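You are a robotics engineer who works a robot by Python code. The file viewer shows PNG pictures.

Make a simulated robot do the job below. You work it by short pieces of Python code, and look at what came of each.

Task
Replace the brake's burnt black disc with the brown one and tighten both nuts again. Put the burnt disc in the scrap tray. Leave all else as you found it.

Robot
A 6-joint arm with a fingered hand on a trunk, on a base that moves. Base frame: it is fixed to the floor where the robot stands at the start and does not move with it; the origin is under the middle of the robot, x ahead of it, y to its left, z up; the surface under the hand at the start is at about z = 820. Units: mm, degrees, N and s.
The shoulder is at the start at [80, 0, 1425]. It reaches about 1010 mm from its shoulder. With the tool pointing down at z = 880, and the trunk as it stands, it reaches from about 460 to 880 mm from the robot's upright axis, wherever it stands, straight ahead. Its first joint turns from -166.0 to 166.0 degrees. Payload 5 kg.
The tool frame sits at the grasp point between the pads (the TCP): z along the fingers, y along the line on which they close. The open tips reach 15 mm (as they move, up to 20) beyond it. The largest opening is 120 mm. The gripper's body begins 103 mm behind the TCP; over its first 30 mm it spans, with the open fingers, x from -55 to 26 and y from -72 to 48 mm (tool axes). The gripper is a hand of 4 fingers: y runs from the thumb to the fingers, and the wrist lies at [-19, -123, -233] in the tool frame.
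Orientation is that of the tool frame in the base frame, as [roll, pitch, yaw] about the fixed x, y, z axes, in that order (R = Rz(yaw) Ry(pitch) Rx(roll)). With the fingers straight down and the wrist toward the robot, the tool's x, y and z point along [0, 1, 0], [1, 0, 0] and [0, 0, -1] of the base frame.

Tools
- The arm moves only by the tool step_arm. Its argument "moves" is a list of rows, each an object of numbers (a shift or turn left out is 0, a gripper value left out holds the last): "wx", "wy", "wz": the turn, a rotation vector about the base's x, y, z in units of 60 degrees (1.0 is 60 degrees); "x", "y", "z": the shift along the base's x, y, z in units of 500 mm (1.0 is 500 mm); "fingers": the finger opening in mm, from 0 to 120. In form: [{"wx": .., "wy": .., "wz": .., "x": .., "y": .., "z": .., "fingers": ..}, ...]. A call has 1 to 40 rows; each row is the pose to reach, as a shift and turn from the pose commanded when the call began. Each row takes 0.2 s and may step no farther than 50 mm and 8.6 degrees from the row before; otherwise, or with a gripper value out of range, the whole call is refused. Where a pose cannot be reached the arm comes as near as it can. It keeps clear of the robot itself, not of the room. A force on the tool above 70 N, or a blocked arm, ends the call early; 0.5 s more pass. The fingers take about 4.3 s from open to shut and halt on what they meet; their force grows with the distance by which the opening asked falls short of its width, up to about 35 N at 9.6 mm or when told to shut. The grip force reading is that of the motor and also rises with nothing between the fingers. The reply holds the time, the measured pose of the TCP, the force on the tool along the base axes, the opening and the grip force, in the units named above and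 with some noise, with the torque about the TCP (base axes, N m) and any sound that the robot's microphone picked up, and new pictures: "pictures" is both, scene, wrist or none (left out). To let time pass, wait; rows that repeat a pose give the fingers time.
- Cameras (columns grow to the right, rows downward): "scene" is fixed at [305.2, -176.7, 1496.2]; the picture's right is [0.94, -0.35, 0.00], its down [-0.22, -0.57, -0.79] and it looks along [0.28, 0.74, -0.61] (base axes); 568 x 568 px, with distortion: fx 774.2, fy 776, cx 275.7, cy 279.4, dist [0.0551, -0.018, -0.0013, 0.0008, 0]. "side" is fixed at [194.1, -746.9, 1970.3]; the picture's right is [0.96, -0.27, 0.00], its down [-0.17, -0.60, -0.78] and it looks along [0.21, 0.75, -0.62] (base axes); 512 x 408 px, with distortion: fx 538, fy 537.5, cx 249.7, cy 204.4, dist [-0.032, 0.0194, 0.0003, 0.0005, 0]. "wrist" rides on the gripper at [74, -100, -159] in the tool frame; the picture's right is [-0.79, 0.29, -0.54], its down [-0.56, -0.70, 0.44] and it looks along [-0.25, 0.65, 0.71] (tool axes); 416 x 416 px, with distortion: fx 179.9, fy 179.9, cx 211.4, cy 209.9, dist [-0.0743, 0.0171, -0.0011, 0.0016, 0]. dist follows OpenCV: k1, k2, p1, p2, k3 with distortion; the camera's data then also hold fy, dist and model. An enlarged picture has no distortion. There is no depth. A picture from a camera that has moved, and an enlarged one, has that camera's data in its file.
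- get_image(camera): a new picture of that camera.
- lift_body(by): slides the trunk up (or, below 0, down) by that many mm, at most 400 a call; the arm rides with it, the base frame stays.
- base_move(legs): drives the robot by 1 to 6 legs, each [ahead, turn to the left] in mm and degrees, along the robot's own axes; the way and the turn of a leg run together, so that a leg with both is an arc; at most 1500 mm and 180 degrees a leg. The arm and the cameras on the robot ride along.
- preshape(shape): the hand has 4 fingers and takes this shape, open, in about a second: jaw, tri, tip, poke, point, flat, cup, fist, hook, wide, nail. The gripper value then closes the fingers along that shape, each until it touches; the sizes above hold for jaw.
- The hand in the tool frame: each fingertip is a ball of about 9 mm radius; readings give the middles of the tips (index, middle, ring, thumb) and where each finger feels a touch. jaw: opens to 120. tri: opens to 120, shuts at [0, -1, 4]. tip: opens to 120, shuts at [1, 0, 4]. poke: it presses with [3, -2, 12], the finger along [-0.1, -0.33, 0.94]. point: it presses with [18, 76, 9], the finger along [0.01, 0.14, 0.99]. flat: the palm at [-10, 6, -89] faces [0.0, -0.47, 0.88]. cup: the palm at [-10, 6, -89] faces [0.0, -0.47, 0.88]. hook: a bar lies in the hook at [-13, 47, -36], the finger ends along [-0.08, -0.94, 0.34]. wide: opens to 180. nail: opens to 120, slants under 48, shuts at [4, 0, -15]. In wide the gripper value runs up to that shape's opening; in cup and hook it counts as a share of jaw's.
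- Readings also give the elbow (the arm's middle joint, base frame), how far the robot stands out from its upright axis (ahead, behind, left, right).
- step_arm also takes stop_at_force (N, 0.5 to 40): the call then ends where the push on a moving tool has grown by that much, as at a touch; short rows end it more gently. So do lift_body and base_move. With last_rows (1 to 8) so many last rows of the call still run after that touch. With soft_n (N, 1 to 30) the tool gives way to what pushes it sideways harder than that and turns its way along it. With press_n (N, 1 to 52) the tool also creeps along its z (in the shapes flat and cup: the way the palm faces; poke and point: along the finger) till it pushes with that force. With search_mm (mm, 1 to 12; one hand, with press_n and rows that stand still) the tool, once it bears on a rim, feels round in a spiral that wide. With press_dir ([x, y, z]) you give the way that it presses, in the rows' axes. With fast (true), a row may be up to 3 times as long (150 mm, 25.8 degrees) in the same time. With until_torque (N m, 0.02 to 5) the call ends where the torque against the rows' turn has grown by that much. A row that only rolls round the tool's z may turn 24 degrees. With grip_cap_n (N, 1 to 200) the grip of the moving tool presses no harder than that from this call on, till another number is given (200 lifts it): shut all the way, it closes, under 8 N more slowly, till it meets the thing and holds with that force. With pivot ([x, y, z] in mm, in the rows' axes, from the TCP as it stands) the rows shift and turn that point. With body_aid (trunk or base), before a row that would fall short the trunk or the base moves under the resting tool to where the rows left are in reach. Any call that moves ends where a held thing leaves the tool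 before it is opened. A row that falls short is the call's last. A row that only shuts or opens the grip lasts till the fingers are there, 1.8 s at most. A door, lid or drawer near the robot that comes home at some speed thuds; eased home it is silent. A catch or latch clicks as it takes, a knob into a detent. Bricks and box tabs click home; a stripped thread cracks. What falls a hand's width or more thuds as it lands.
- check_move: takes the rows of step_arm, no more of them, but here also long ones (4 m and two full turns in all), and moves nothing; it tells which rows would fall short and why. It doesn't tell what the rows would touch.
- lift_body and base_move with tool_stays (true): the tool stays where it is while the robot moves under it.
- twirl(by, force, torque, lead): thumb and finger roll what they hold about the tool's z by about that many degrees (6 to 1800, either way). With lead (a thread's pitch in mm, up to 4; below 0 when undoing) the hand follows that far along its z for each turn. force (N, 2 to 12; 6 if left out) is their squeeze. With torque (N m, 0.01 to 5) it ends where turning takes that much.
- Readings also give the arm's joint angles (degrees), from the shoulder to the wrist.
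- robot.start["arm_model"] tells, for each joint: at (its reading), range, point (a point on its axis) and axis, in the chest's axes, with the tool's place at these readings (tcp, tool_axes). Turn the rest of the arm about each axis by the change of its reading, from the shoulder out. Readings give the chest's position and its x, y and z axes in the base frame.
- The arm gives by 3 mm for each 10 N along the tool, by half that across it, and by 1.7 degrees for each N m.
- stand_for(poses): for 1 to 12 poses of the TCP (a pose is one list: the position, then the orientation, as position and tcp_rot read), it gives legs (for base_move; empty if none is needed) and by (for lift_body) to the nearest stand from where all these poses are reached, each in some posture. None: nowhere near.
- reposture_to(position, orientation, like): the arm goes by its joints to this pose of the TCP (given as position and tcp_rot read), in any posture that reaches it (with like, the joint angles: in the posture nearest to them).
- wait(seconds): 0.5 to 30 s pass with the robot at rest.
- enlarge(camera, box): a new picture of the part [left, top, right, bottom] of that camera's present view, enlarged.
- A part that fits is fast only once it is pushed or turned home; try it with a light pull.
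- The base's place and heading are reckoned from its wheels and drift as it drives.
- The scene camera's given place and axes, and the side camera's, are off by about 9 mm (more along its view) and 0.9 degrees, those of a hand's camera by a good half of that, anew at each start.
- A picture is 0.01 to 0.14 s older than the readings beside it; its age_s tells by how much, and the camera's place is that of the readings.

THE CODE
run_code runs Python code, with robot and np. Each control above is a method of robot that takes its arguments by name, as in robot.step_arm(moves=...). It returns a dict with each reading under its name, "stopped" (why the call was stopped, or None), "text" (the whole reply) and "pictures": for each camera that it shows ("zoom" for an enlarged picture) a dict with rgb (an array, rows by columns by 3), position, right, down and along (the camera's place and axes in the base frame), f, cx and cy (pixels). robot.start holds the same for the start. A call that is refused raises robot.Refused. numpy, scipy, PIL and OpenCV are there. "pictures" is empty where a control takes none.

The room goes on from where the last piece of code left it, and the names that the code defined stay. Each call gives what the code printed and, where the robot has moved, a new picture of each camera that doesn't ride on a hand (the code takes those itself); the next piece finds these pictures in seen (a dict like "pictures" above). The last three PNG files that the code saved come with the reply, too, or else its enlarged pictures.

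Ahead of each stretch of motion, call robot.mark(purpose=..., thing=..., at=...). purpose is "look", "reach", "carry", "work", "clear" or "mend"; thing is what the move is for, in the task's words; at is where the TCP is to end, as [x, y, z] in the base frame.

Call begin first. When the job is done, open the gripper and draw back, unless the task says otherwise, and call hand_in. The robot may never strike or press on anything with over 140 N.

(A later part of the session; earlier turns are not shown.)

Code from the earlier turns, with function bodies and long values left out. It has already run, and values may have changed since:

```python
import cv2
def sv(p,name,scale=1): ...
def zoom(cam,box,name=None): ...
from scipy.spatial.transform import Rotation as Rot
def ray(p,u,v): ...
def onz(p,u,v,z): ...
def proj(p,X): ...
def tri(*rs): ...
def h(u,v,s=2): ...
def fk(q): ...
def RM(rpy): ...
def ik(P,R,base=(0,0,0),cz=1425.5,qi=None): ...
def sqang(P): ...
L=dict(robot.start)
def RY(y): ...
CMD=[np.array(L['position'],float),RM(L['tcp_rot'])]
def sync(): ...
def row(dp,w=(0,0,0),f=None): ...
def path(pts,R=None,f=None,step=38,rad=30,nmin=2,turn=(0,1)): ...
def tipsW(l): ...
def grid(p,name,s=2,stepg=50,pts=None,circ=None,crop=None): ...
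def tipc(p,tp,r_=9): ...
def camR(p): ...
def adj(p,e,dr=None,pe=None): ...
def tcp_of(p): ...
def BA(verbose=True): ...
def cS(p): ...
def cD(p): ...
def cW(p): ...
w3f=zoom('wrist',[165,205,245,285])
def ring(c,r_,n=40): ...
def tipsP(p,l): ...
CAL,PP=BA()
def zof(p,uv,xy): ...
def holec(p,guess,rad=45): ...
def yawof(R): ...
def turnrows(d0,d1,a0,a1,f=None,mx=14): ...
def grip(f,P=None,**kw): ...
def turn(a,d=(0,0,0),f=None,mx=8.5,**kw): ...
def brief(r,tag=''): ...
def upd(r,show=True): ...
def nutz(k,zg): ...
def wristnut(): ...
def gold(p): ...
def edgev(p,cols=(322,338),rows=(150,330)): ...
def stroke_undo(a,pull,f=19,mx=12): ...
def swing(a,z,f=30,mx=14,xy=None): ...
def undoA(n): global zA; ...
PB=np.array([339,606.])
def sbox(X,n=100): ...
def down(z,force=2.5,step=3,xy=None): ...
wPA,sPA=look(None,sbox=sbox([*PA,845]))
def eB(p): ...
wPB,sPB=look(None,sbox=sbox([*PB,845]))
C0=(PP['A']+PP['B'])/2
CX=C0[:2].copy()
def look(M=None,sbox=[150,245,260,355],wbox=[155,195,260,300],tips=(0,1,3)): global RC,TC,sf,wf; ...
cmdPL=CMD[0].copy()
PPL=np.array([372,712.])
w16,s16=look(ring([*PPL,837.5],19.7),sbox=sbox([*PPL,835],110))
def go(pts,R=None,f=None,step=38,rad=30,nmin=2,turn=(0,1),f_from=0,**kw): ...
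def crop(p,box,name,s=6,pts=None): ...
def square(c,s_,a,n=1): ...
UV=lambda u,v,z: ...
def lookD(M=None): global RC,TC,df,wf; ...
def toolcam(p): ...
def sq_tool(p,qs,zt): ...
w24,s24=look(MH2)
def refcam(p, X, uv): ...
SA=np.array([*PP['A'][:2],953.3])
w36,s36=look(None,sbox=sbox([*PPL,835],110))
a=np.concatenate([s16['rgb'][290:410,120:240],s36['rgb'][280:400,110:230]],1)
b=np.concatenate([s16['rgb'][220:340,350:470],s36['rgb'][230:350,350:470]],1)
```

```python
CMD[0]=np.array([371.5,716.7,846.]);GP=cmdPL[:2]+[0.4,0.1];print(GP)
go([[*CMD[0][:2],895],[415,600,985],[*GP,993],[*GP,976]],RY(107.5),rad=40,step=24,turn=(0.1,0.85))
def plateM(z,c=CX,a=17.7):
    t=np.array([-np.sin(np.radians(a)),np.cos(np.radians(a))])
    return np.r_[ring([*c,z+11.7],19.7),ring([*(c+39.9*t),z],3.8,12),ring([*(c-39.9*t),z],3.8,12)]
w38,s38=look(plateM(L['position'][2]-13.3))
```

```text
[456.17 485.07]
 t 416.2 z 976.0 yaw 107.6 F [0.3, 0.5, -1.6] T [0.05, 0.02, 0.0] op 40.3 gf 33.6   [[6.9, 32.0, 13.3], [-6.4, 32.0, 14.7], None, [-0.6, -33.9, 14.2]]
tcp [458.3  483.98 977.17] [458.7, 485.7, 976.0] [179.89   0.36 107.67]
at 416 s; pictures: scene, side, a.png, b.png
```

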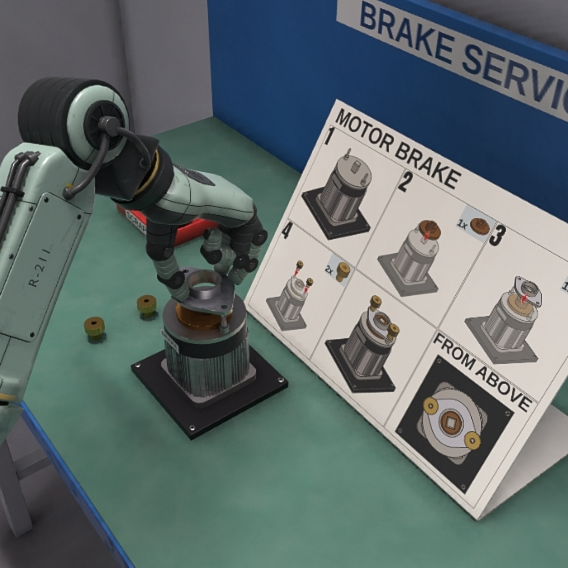

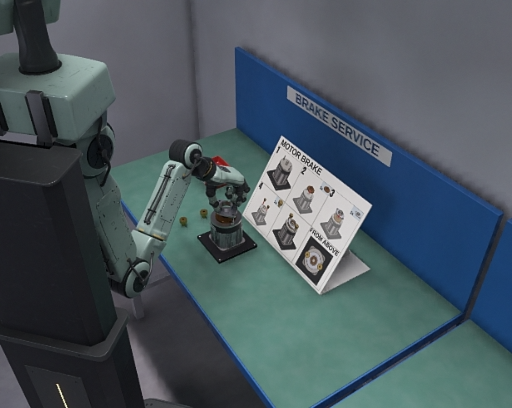

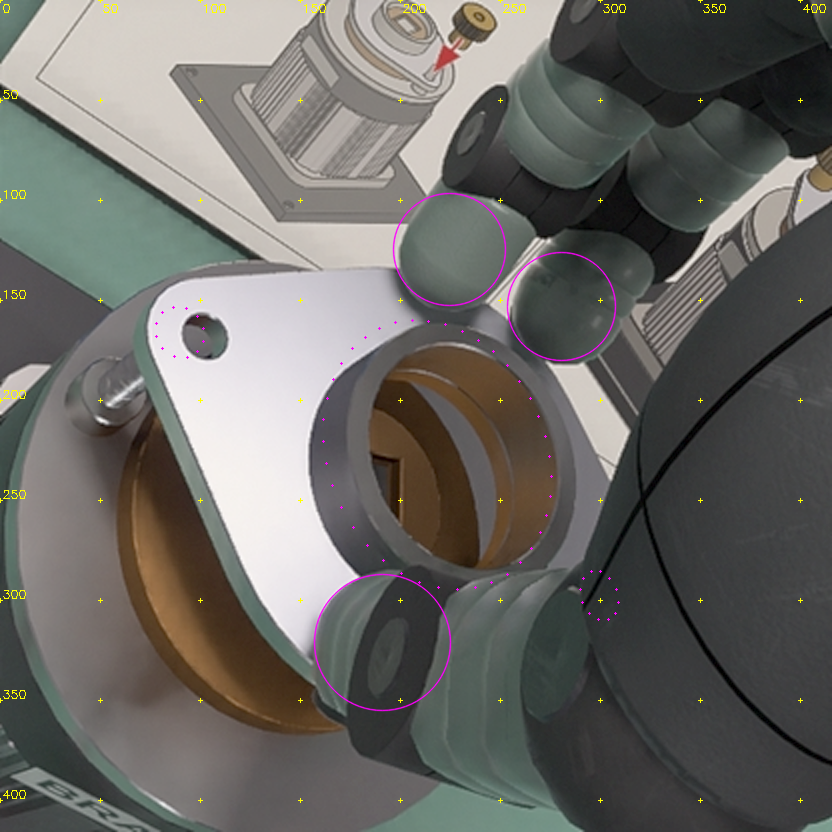

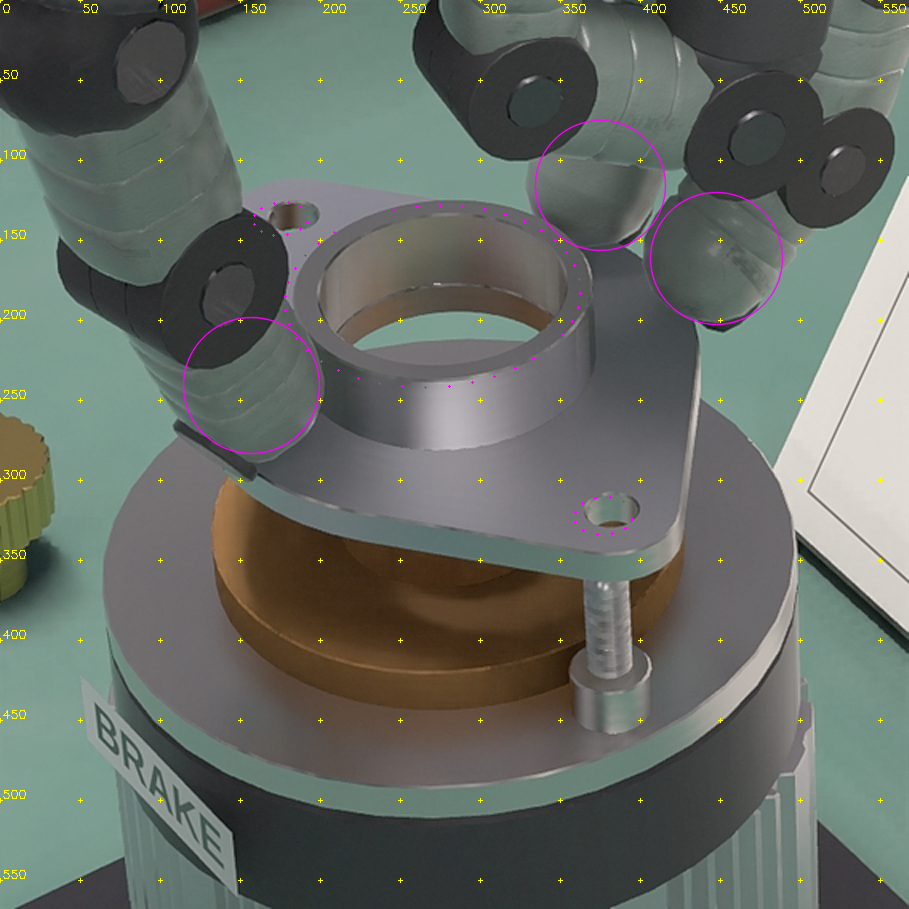

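```python
def shift(p,q,box,sr=25):
    g=lambda a:cv2.cvtColor(a,cv2.COLOR_RGB2GRAY).astype(np.float32)
    t=g(p['rgb'])[box[1]:box[3],box[0]:box[2]];x0=max(0,box[0]-sr);y0=max(0,box[1]-sr)
    m=cv2.matchTemplate(g(q['rgb'])[y0:box[3]+sr,x0:box[2]+sr],t,cv2.TM_CCOEFF_NORMED);_,mx,_,(i,j)=cv2.minMaxLoc(m)
    f=lambda a,b,c:0.5*(a-c)/(a-2*b+c)
    return np.array([x0+i+f(*m[j,i-1:i+2])-box[0],y0+j+f(*m[j-1:j+2,i])-box[1]]),mx
XC=np.array([*PP['A'][:2],935]);sh,mx=shift(w24,w38,[38,178,76,218]);print(sh,mx)
cw=refcam(w38,XC,proj(refcam(w24,SA,(87,174)),XC)+sh)
hA=tri(ray(cw,102,167.5),ray(cS(s38),183.5,134));bo=tri(ray(cw,230.5,227),ray(cS(s38),276,181));print(hA,bo)
zp=(hA[0][2]+bo[0][2]-11.7)/2
a=onz(cS(s38),183.5,134,zp);b=onz(cS(s38),382.3,317.5,zp);print(a,b,(a+b)/2-C0,np.degrees(np.arctan2(*(a-b)[1::-1])),np.linalg.norm(a-b));print(a-PP['A'],b-PP['B'])
crop(s38,[150,105,410,345],'a.png',s=4,pts=[(183.5,134),(382.3,317.5),(276,181)]+list(proj(cS(s38),plateM(zp,(a+b)[:2]/2,np.degrees(np.arctan2(*(a-b)[1::-1]))-90))))
```

```text
[-9.66  3.7 ] 0.708139955997467
(array([445.55, 521.1 , 964.8 ]), [0.1175274425160595, 0.1175274425160049]) (array([456.99, 483.53, 976.38]), [0.0024276716245039114, 0.0024276716244933183])
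[445.45 521.08 964.74] [469.11 446.16 964.74] [ 1.13 -1.87 -1.41] 107.53099423041006 78.56121144131747
[ 1.44 -2.37 -1.41] [ 0.83 -1.37 -1.41]
at 416 s; pictures: a.png
```

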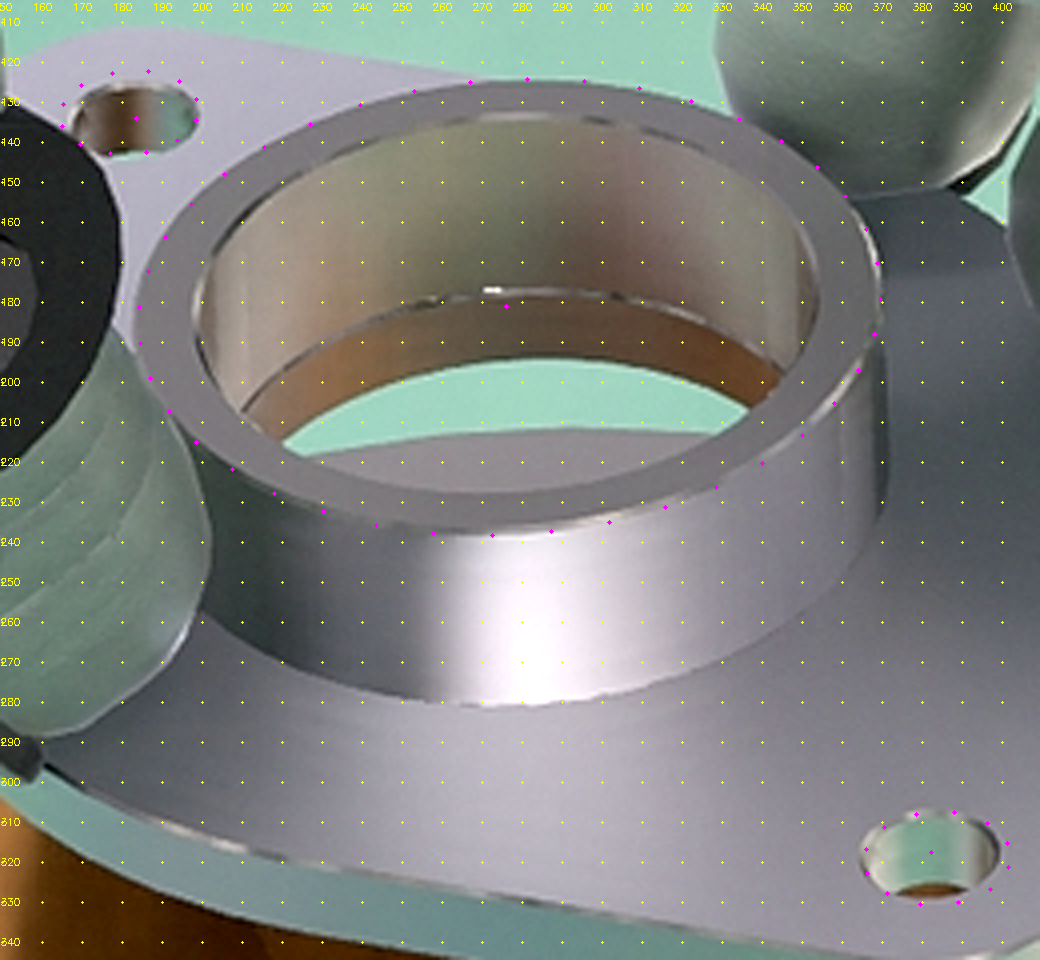

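```python
go([CMD[0]+[-1.05,2.25,-5.0]],RY(108.1),step=3)
w39,s39=look(plateM(959.7))
def platefix(w_,s_):
    sh,mx=shift(w24,w_,[38,184,68,218]);cw=refcam(w_,XC,proj(refcam(w24,SA,(87,174)),XC)+sh)
    d1,m1=shift(w38,w_,[85,150,120,185],10);d2,m2=shift(w38,w_,[170,160,230,190],10)
    e1,m3=shift(s38,s_,[170,118,206,148],40);e2,m4=shift(s38,s_,[215,215,345,245],40);e3,m5=shift(s38,s_,[360,335,425,356],40)
    print(sh,d1,d2,e1,e2,e3,np.round([mx,m1,m2,m3,m4,m5],2))
    hA=tri(ray(cw,*(d1+[102,167.5])),ray(cS(s_),*(e1+[183.5,134])))[0];bo=tri(ray(cw,*(d2+[230.5,227])),ray(cS(s_),*(e2+[276,181])))[0]
    b=onz(cS(s_),*(e3+[382.3,317.5]),hA[2]+0.7)
    print('A',hA-[*PP['A'][:2],0],'boss',bo-[*CX,0],'B',b-[*PP['B'][:2],0])
platefix(w39,s39)
```

```text
t 417.0 z 970.2 yaw 108.1 F [0.5, 0.2, -2.0] T [-0.02, 0.03, 0.01] op 40.3 gf 34.1   [[7.1, 32.4, 14.1], [-6.9, 31.3, 14.5], None, [-1.4, -34.4, 13.7]]
tcp [455.29 485.27 970.4 ] [457.4, 487.3, 970.2] [179.95   0.32 108.08]
[ 3.25 -3.85] [-0.    0.01] [-0.02 -0.03] [-4.97 21.46] [-10.84  23.34] [-4.6  21.09] [0.6  0.99 1.   0.9  0.67 0.95]
A [  0.1   -1.55 958.49] boss [ -1.28  -1.12 970.42] B [ -0.34  -1.24 959.19]
at 417 s; pictures: scene, side, a.png, b.png
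```

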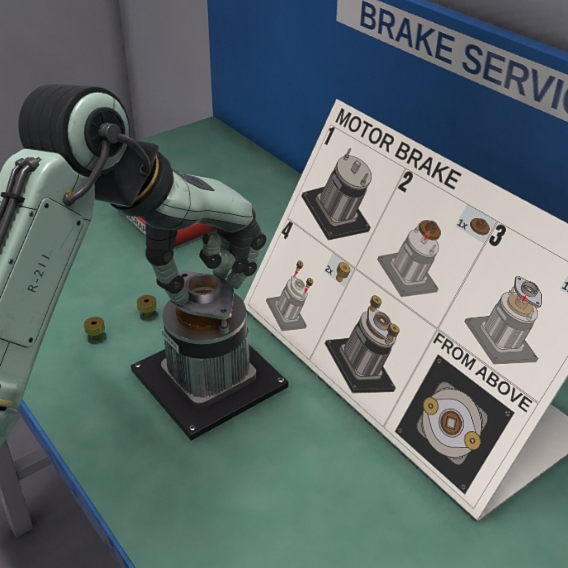

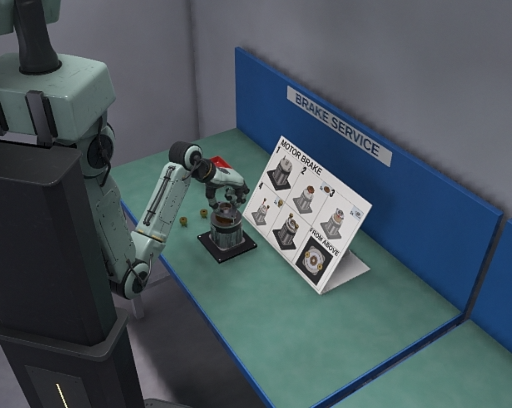

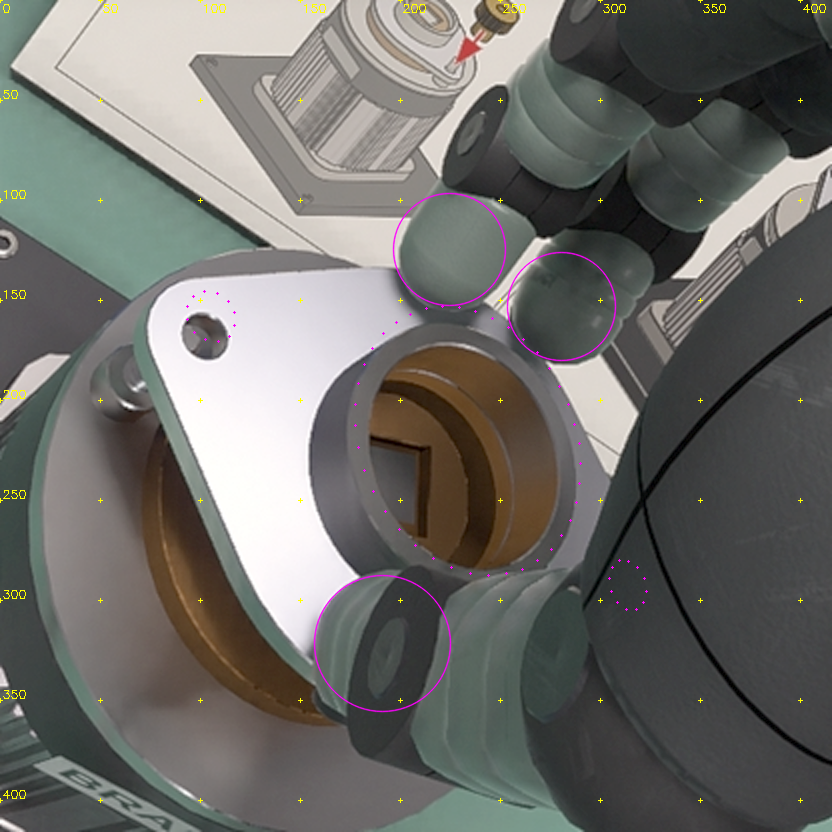

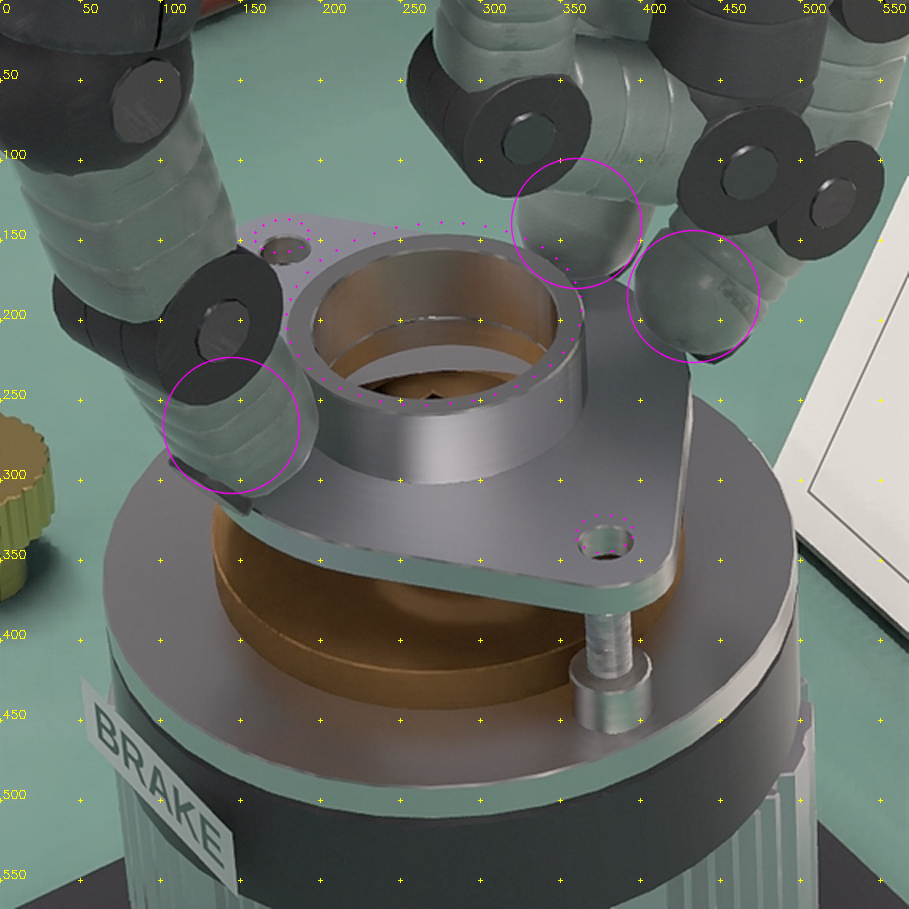

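```python
rows=[row([0.15,1.2,0])]+[row([0.15,1.2,-z]) for z in np.arange(1.5,20,1.8)]
r=upd(robot.step_arm(moves=rows,stop_at_force=5))
CMD[0]=CMD[0]+[0.15,1.2,-19.5]
if r['stopped']: CMD[0][2]=r['position'][2]
w40,s40=look(plateM(941.7))
```

```text
t 419.7 z 953.5 yaw 108.1 F [-0.6, -0.7, 1.7] T [0.01, 0.02, -0.02] op 40.4 gf 34.0   [[7.3, 32.8, 14.1], [-6.9, 31.9, 14.8], None, [-1.1, -33.4, 14.0]]
tcp [457.77 487.   952.93] [457.7, 488.2, 953.5] [179.72   0.27 107.94]
at 420 s; pictures: scene, side, a.png, b.png
```

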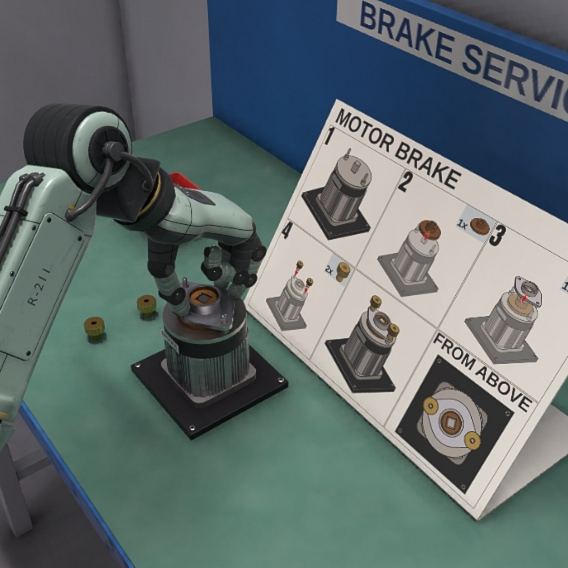

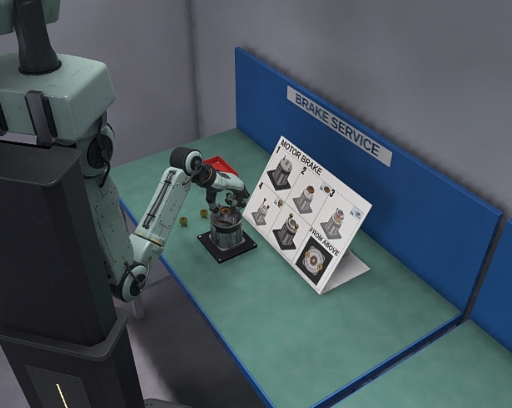

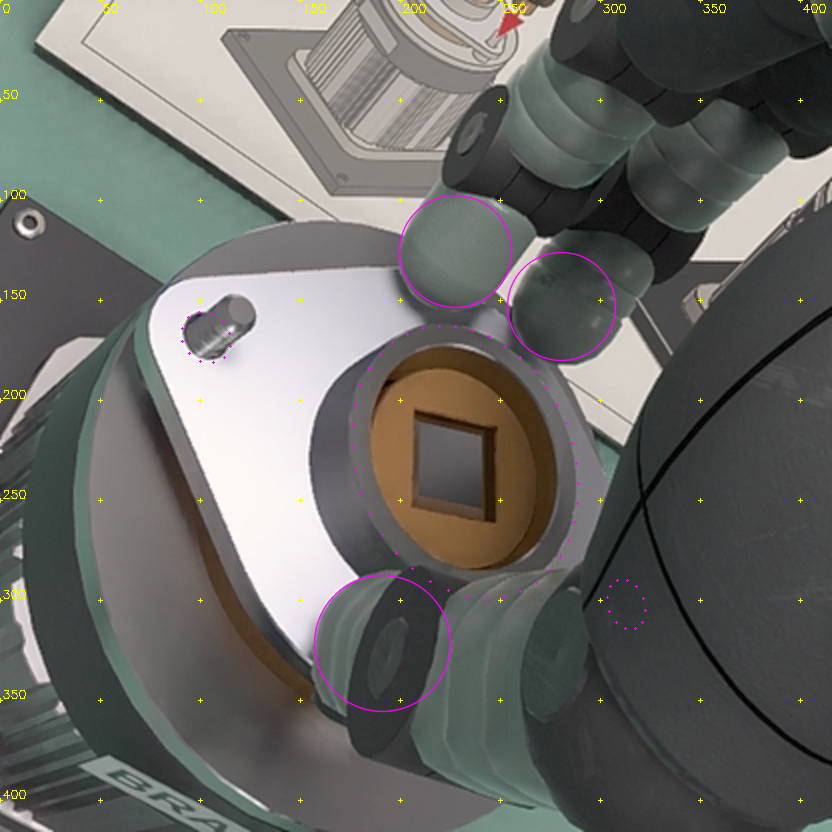

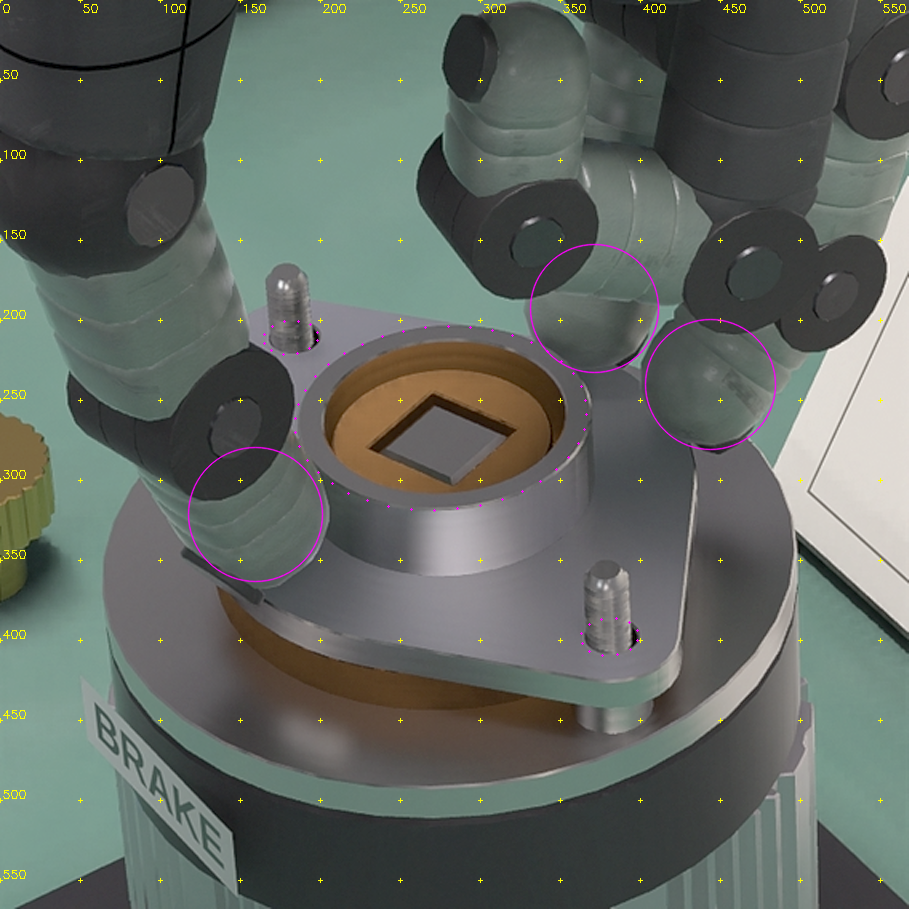

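```python
robot.mark(purpose='clear',thing='brake plate',at=[*CX,990])
grip(56)
CMD[0]=np.array([457.3,486.5,L['position'][2]])
go([[457.3,486.5,990]],step=20)
robot.mark(purpose='reach',thing='near nut',at=[*PB,845])
upd(robot.preshape(shape='tip'))
go([[*PB,985],[*PB,868]],RY(100),f=38,rad=60,nmin=15)
WB=[165,205,245,285]
w41,s41=look(ring([*PB,845.5],12.8),sbox=sbox([*PB,845]),wbox=WB,tips=(0,3))
sP2=zoom('scene',[155,255,250,350],'c.png')
zt=(TC[2]+L['position'][2])/2-845.5
hc=holec(w41,proj(toolcam(w41),[0,0,zt]));print(hc,onz(toolcam(w41),*hc[0],zt))
print('ref',onz(toolcam(wPB),255.45,241.36,-1.6),onz(toolcam(wPA),250.8,241.84,-0.7),onz(toolcam(w3f),256.5,235.5,-0.9))
```

```text
t 421.0 z 951.5 yaw 108.1 F [0.14, -0.34, 2.04] T [0.01, 0.01, -0.01] op 58.1 gf 4.9   [None, [-9.5, 32.1, 11.3], None, [0.1, -34.7, 10.8]]
 t 421.8 z 983.5 yaw 108.1 F [0.1, 1.1, 0.4] T [0.0, -0.01, 0.02] op 53.9 gf 0.0 stopped in row 3: the held thing left the tool; the commanded pose is now the measured one  
{'stopped in row 3': 'the held thing left the tool; the commanded pose is now the measured one'}
STOPPED stopped in row 3: the held thing left the tool; the commanded pose is now the measured one
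 t 422.7 z 983.2 yaw 108.1 F [0.5, 0.1, -0.5] T [-0.02, -0.03, 0.0] op 111.3 gf 0.1   
 t 426.3 z 867.4 yaw 100.2 F [0.2, -0.1, -0.4] T [-0.03, -0.02, -0.02] op 39.0 gf 0.0   
tcp [336.41 604.62 868.14] [335.9, 605.7, 867.4] [179.95   0.51 100.27]
(array([192.2 , 256.65]), 547.5) [ 3.13  0.75 22.27]
ref [ 0.3  -1.12 -1.6 ] [ 0.89 -1.3  -0.7 ] [ 0.16  0.71 -0.9 ]
at 426 s; pictures: scene, side, a.png, b.png, c.png
```

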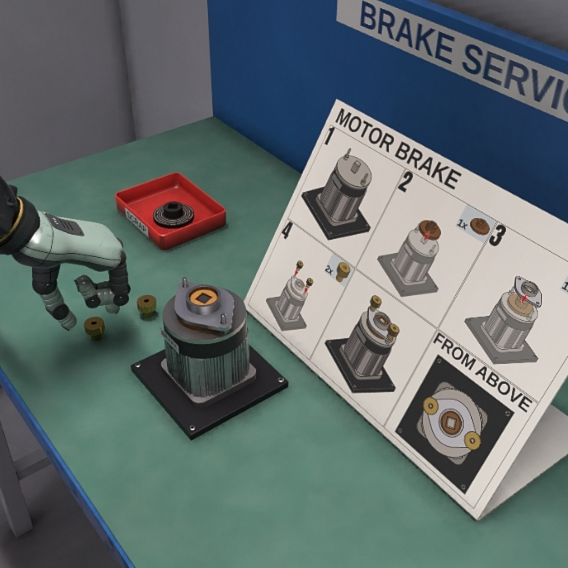

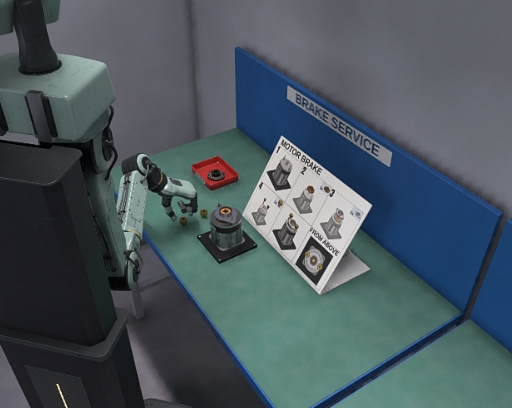

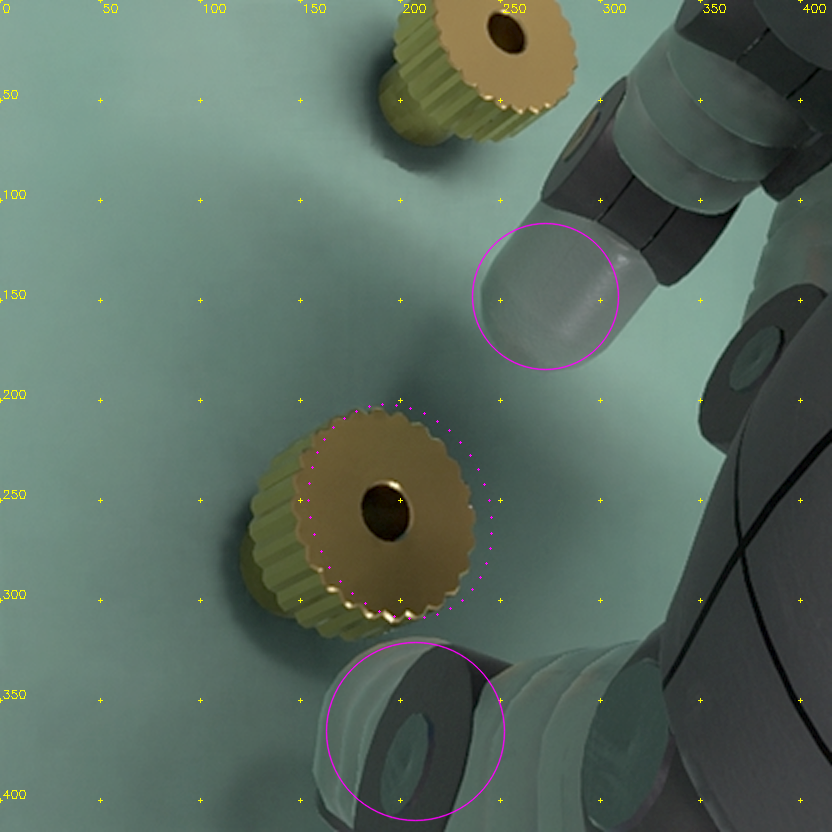

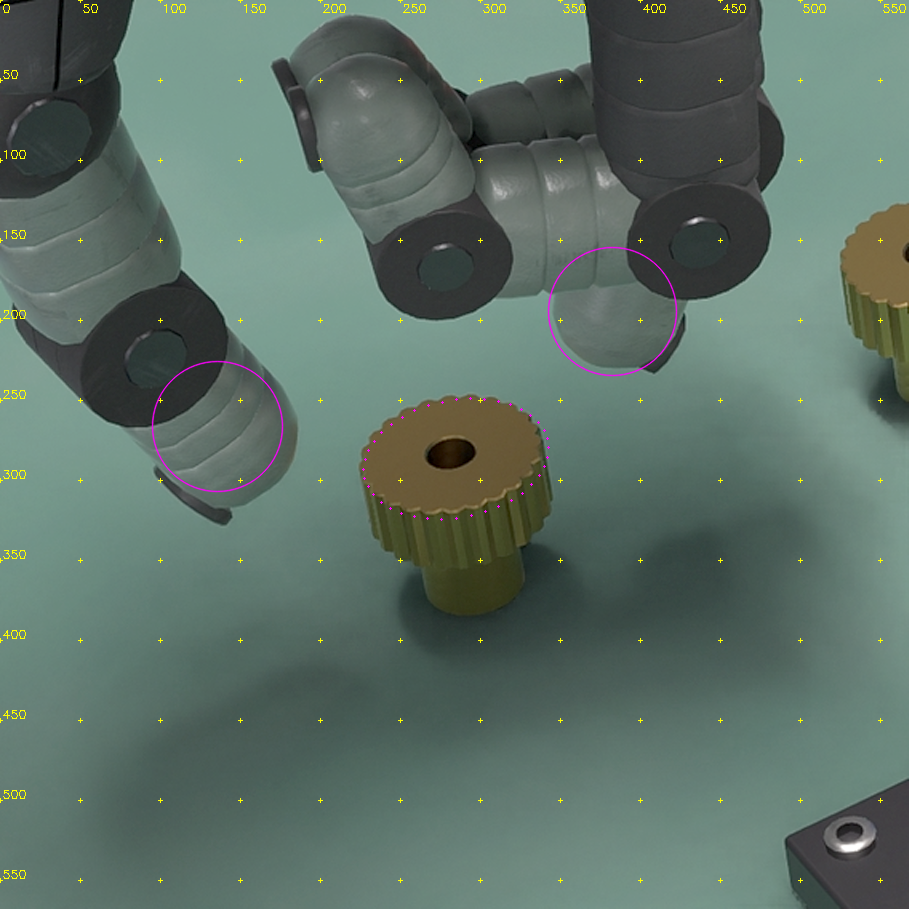

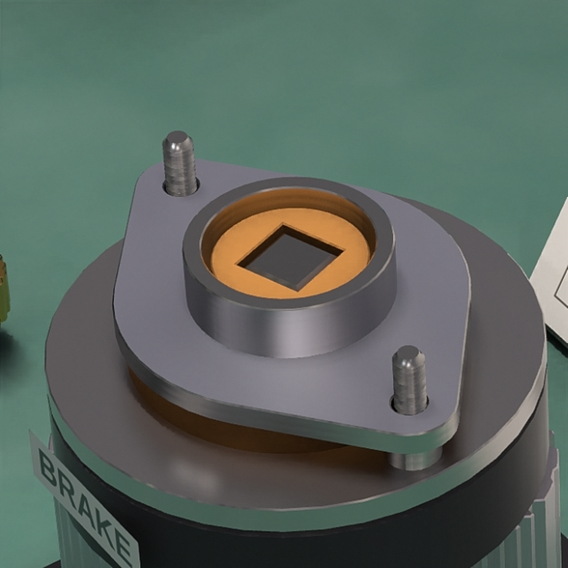

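```python
print(L['tcp_rot'])
CMD[1]=Rot.from_matrix([RC,RM(L['tcp_rot'])]).mean().as_matrix()
CMD[0]=(TC+np.array(L['position']))/2-[0,0.8,0]
d=CMD[1]@np.array([2.5,1.1,22.8]);G5=CMD[0]+d;print(G5)
go([G5+[0,0,14],G5],RY(100),step=9,rad=5)
w42,s42=look(ring([*PB,845.5],12.8),sbox=sbox([*PB,845]),wbox=WB,tips=(0,3))
hc=holec(w42,(253,241));print(hc)
if np.hypot(*(hc[0]-[253,240]))<7:
    grip(18)
    w42,s42=look(ring([*PB,845.5],12.8),sbox=sbox([*PB,845]),wbox=WB,tips=(0,3));print(holec(w42,(253,241)))
```

```text
[179.8, 0.4, 100.2]
[336.88 606.85 844.95]
 t 427.6 z 847.0 yaw 99.9 F [-0.9, -1.2, -0.9] T [0.02, -0.01, 0.01] op 39.0 gf 0.0   
tcp [338.35 605.51 845.18] [338.2, 608.8, 847.0] [179.68   0.08  99.87]
(array([248.33, 236.91]), 551.0)
 t 429.1 z 847.0 yaw 99.9 F [-0.09, 0.07, -0.2] T [0.02, 0.03, -0.01] op 21.4 gf 16.5   [[2.6, 11.5, 3.9], None, None, [1.2, -12.8, 3.7]]
tcp [338.45 605.56 845.09] [338.3, 608.9, 847.0] [179.68   0.1   99.88]
(array([245.11, 240.85]), 551.0)
at 429 s; pictures: scene, side, a.png, b.png
```

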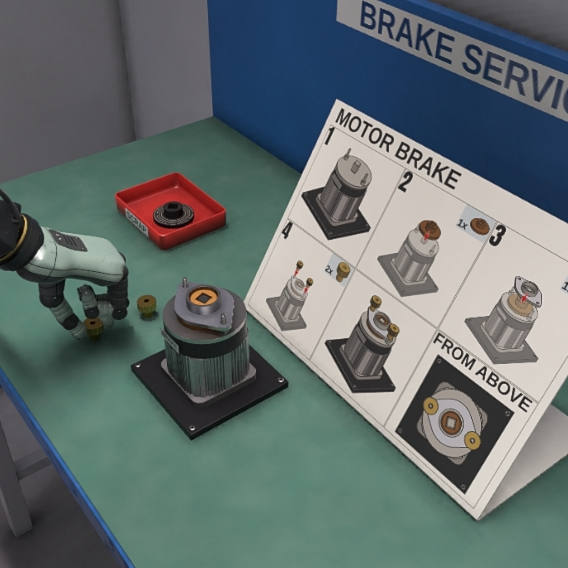

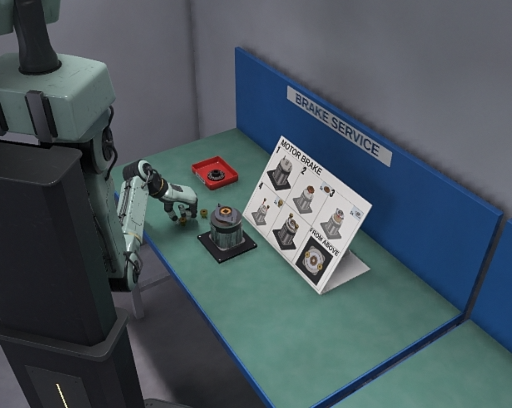

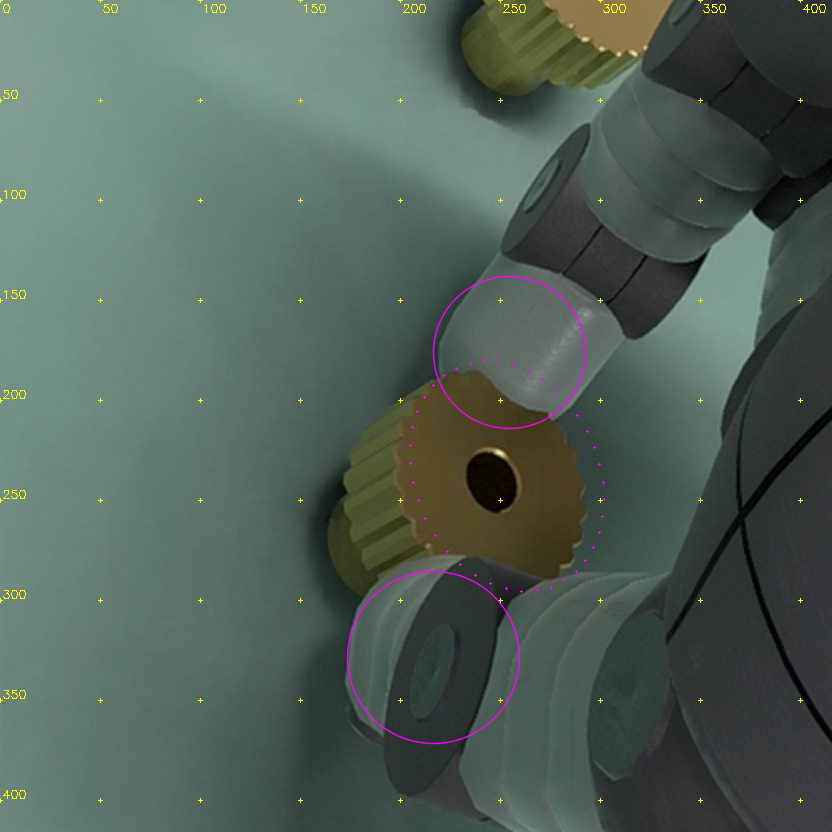

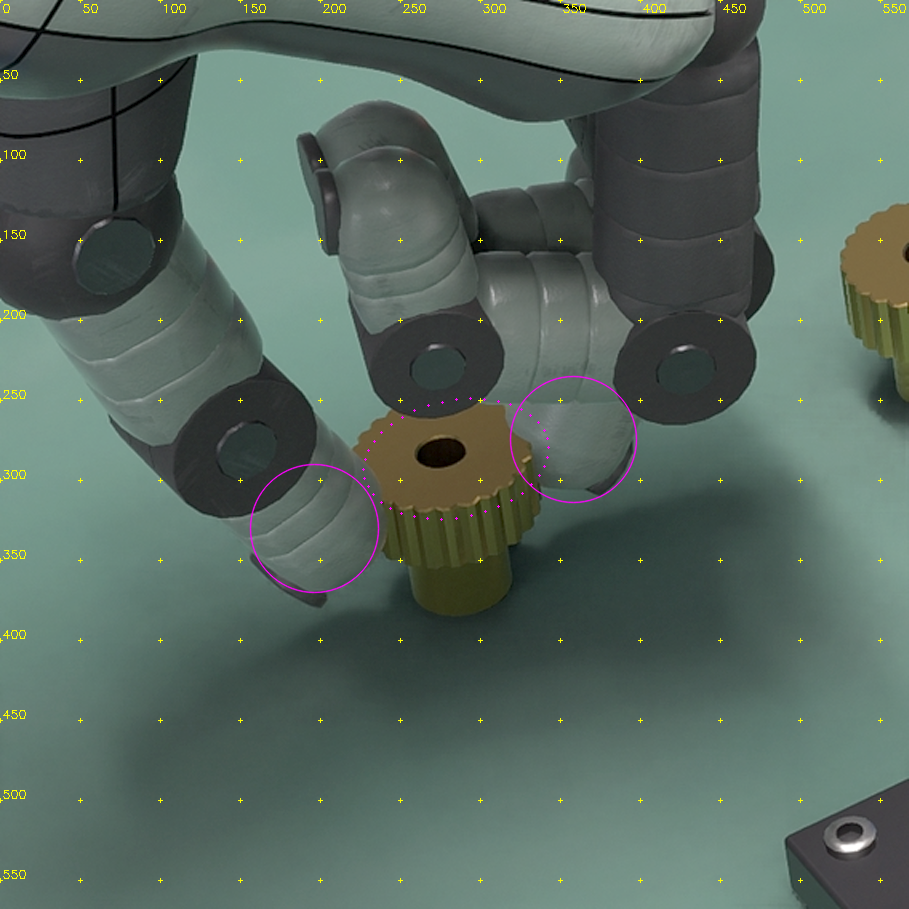

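```python
off=onz(toolcam(w42),245.1,240.85,0.4);print(off)
Y0=120;GB=PP['B'][:2]-(RY(Y0)@[off[0],off[1],0])[:2]-[1.0,0.4];print(GB)
robot.mark(purpose='carry',thing='near nut',at=[*GB,970])
c=CMD[0].copy()
go([[*c[:2],1002],[*GB,1002],[*GB,982]],RY(Y0),rad=60,step=34,turn=(0.1,0.85))
def nutM(k,z): return np.r_[ring([*PP[k][:2],z],12.8),ring([*PP[k][:2],z-24.3],7,24),[[*PP[k][:2],z]],[[*PP[k][:2],953.3]],ring([*PP[k][:2],941.8],3,12)]
SB2={'A':[135,215,235,315],'B':[170,245,270,345]}
w43,s43=look(nutM('B',982.5),sbox=SB2['B'],wbox=WB,tips=(0,3))
w43w=zoom('wrist',[125,165,245,285]);grid(w43w,'c.png',pts=proj(cW(w43w),np.r_[nutM('B',982.5),[SA],ring([*CX,949.4],14.6)]))
```

```text
[ 1.75 -1.19  0.4 ]
[469.18 446.22]
 t 432.2 z 982.1 yaw 119.8 F [0.3, 0.0, -0.4] T [0.01, -0.01, -0.02] op 21.5 gf 13.7   [[1.2, 11.7, 4.5], None, None, [1.8, -13.0, 3.2]]
tcp [471.58 445.6  982.96] [470.6, 447.3, 982.1] [179.78  -0.11 119.78]
at 432 s; pictures: scene, side, a.png, b.png, c.png
```

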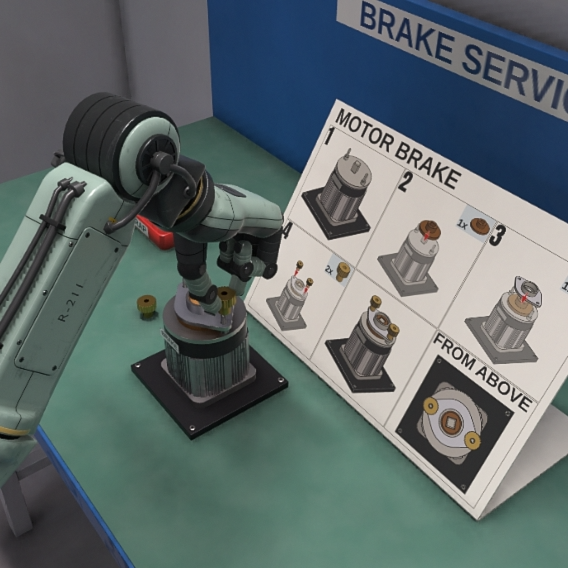

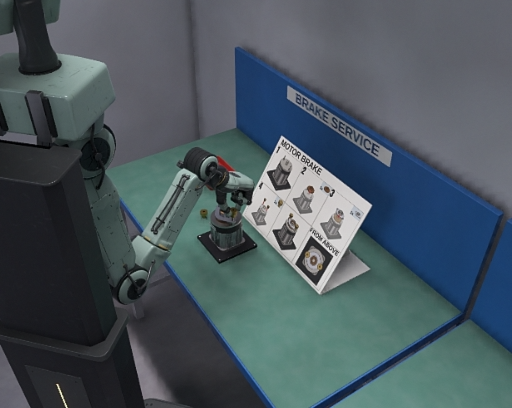

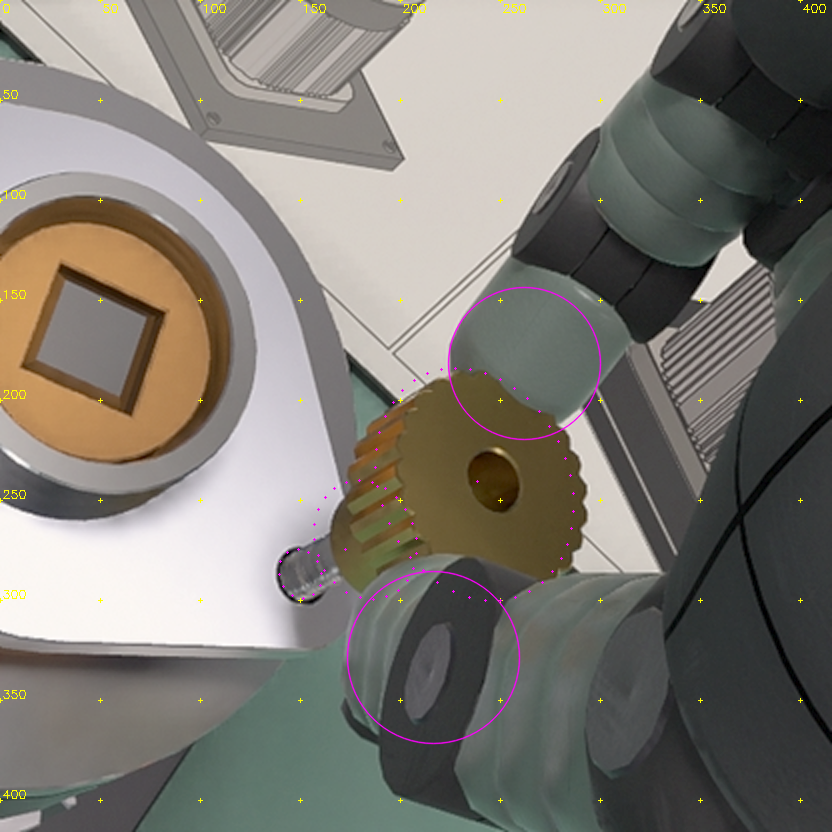

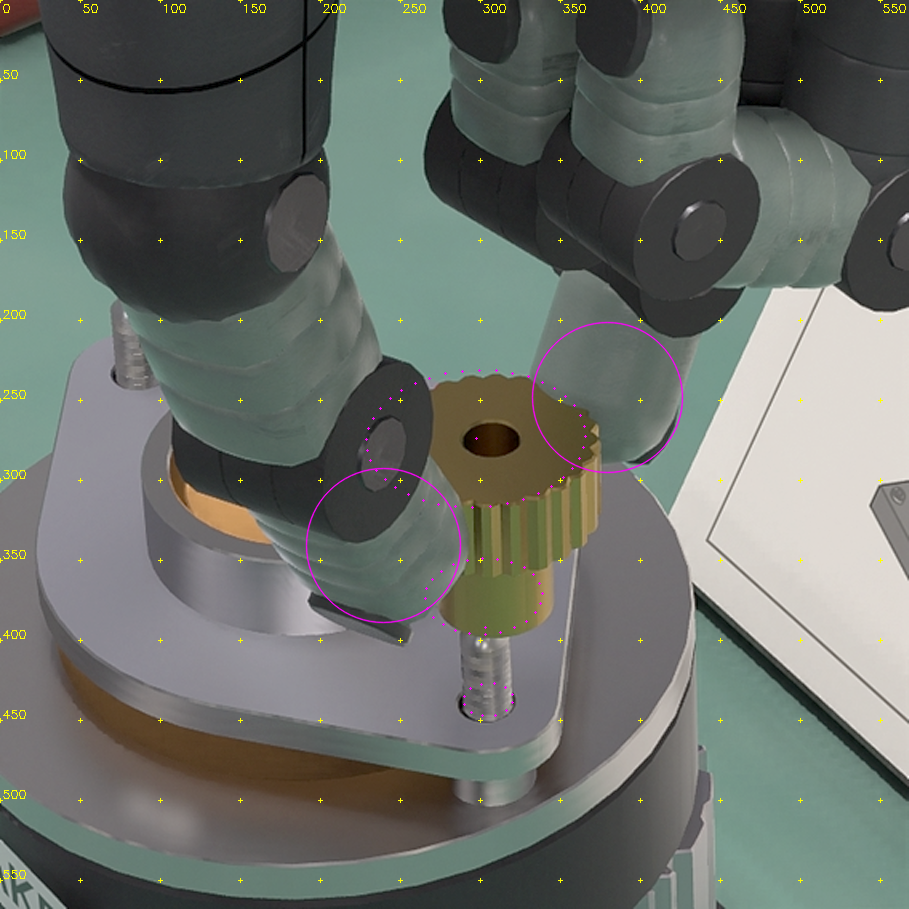

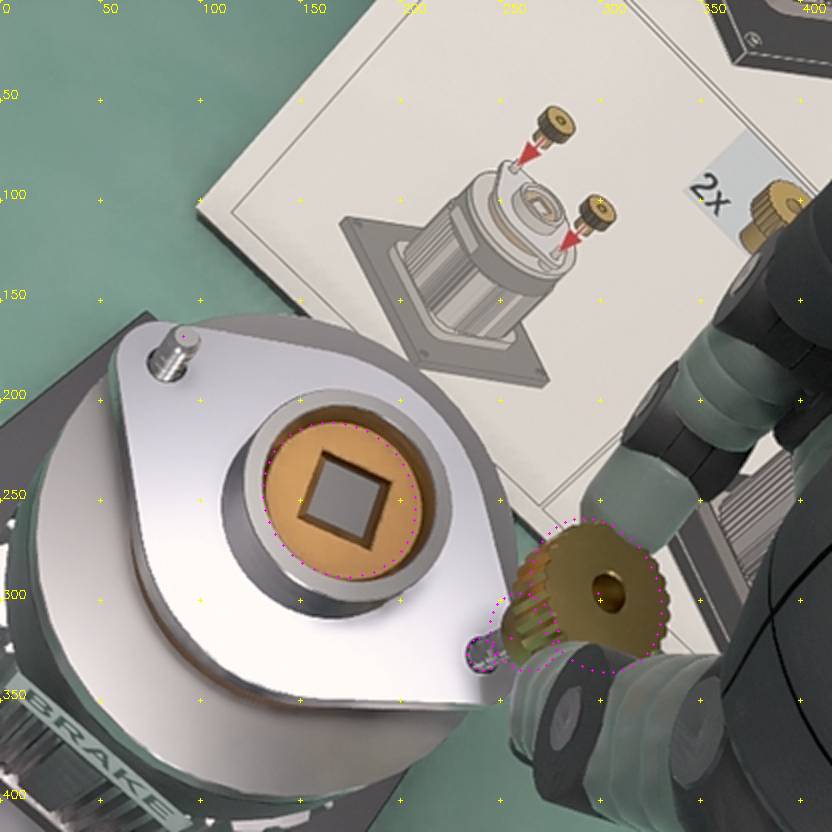

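```python
crop(w43,[130,220,230,320],'a.png',s=8,pts=proj(cW(w43),nutM('B',982.5)))
crop(s43,[255,340,365,460],'b.png',s=7,pts=proj(cS(s43),nutM('B',982.5)))
hw=holec(w43,(246,240));hs=holec(s43,(306,274));print(hw,hs)
print(tri(ray(cW(w43),*(hw[0]+[0.8,-0.8])),ray(cS(s43),*hs[0]))[0]-[*PP['B'][:2],0])
Xb=[*PP['B'][:2],958.2]
print(tri(ray(cW(w43),*(proj(cW(w43),Xb)+[8,0])),ray(cS(s43),*(proj(cS(s43),Xb)+[7,1.5])))[0]-[*PP['B'][:2],0])
```

```text
(array([246.59, 240.61]), 549.5) (array([306.54, 274.94]), 612.0)
[  1.65  -1.16 982.76]
[  1.27  -1.13 958.64]
at 432 s; pictures: a.png, b.png
```

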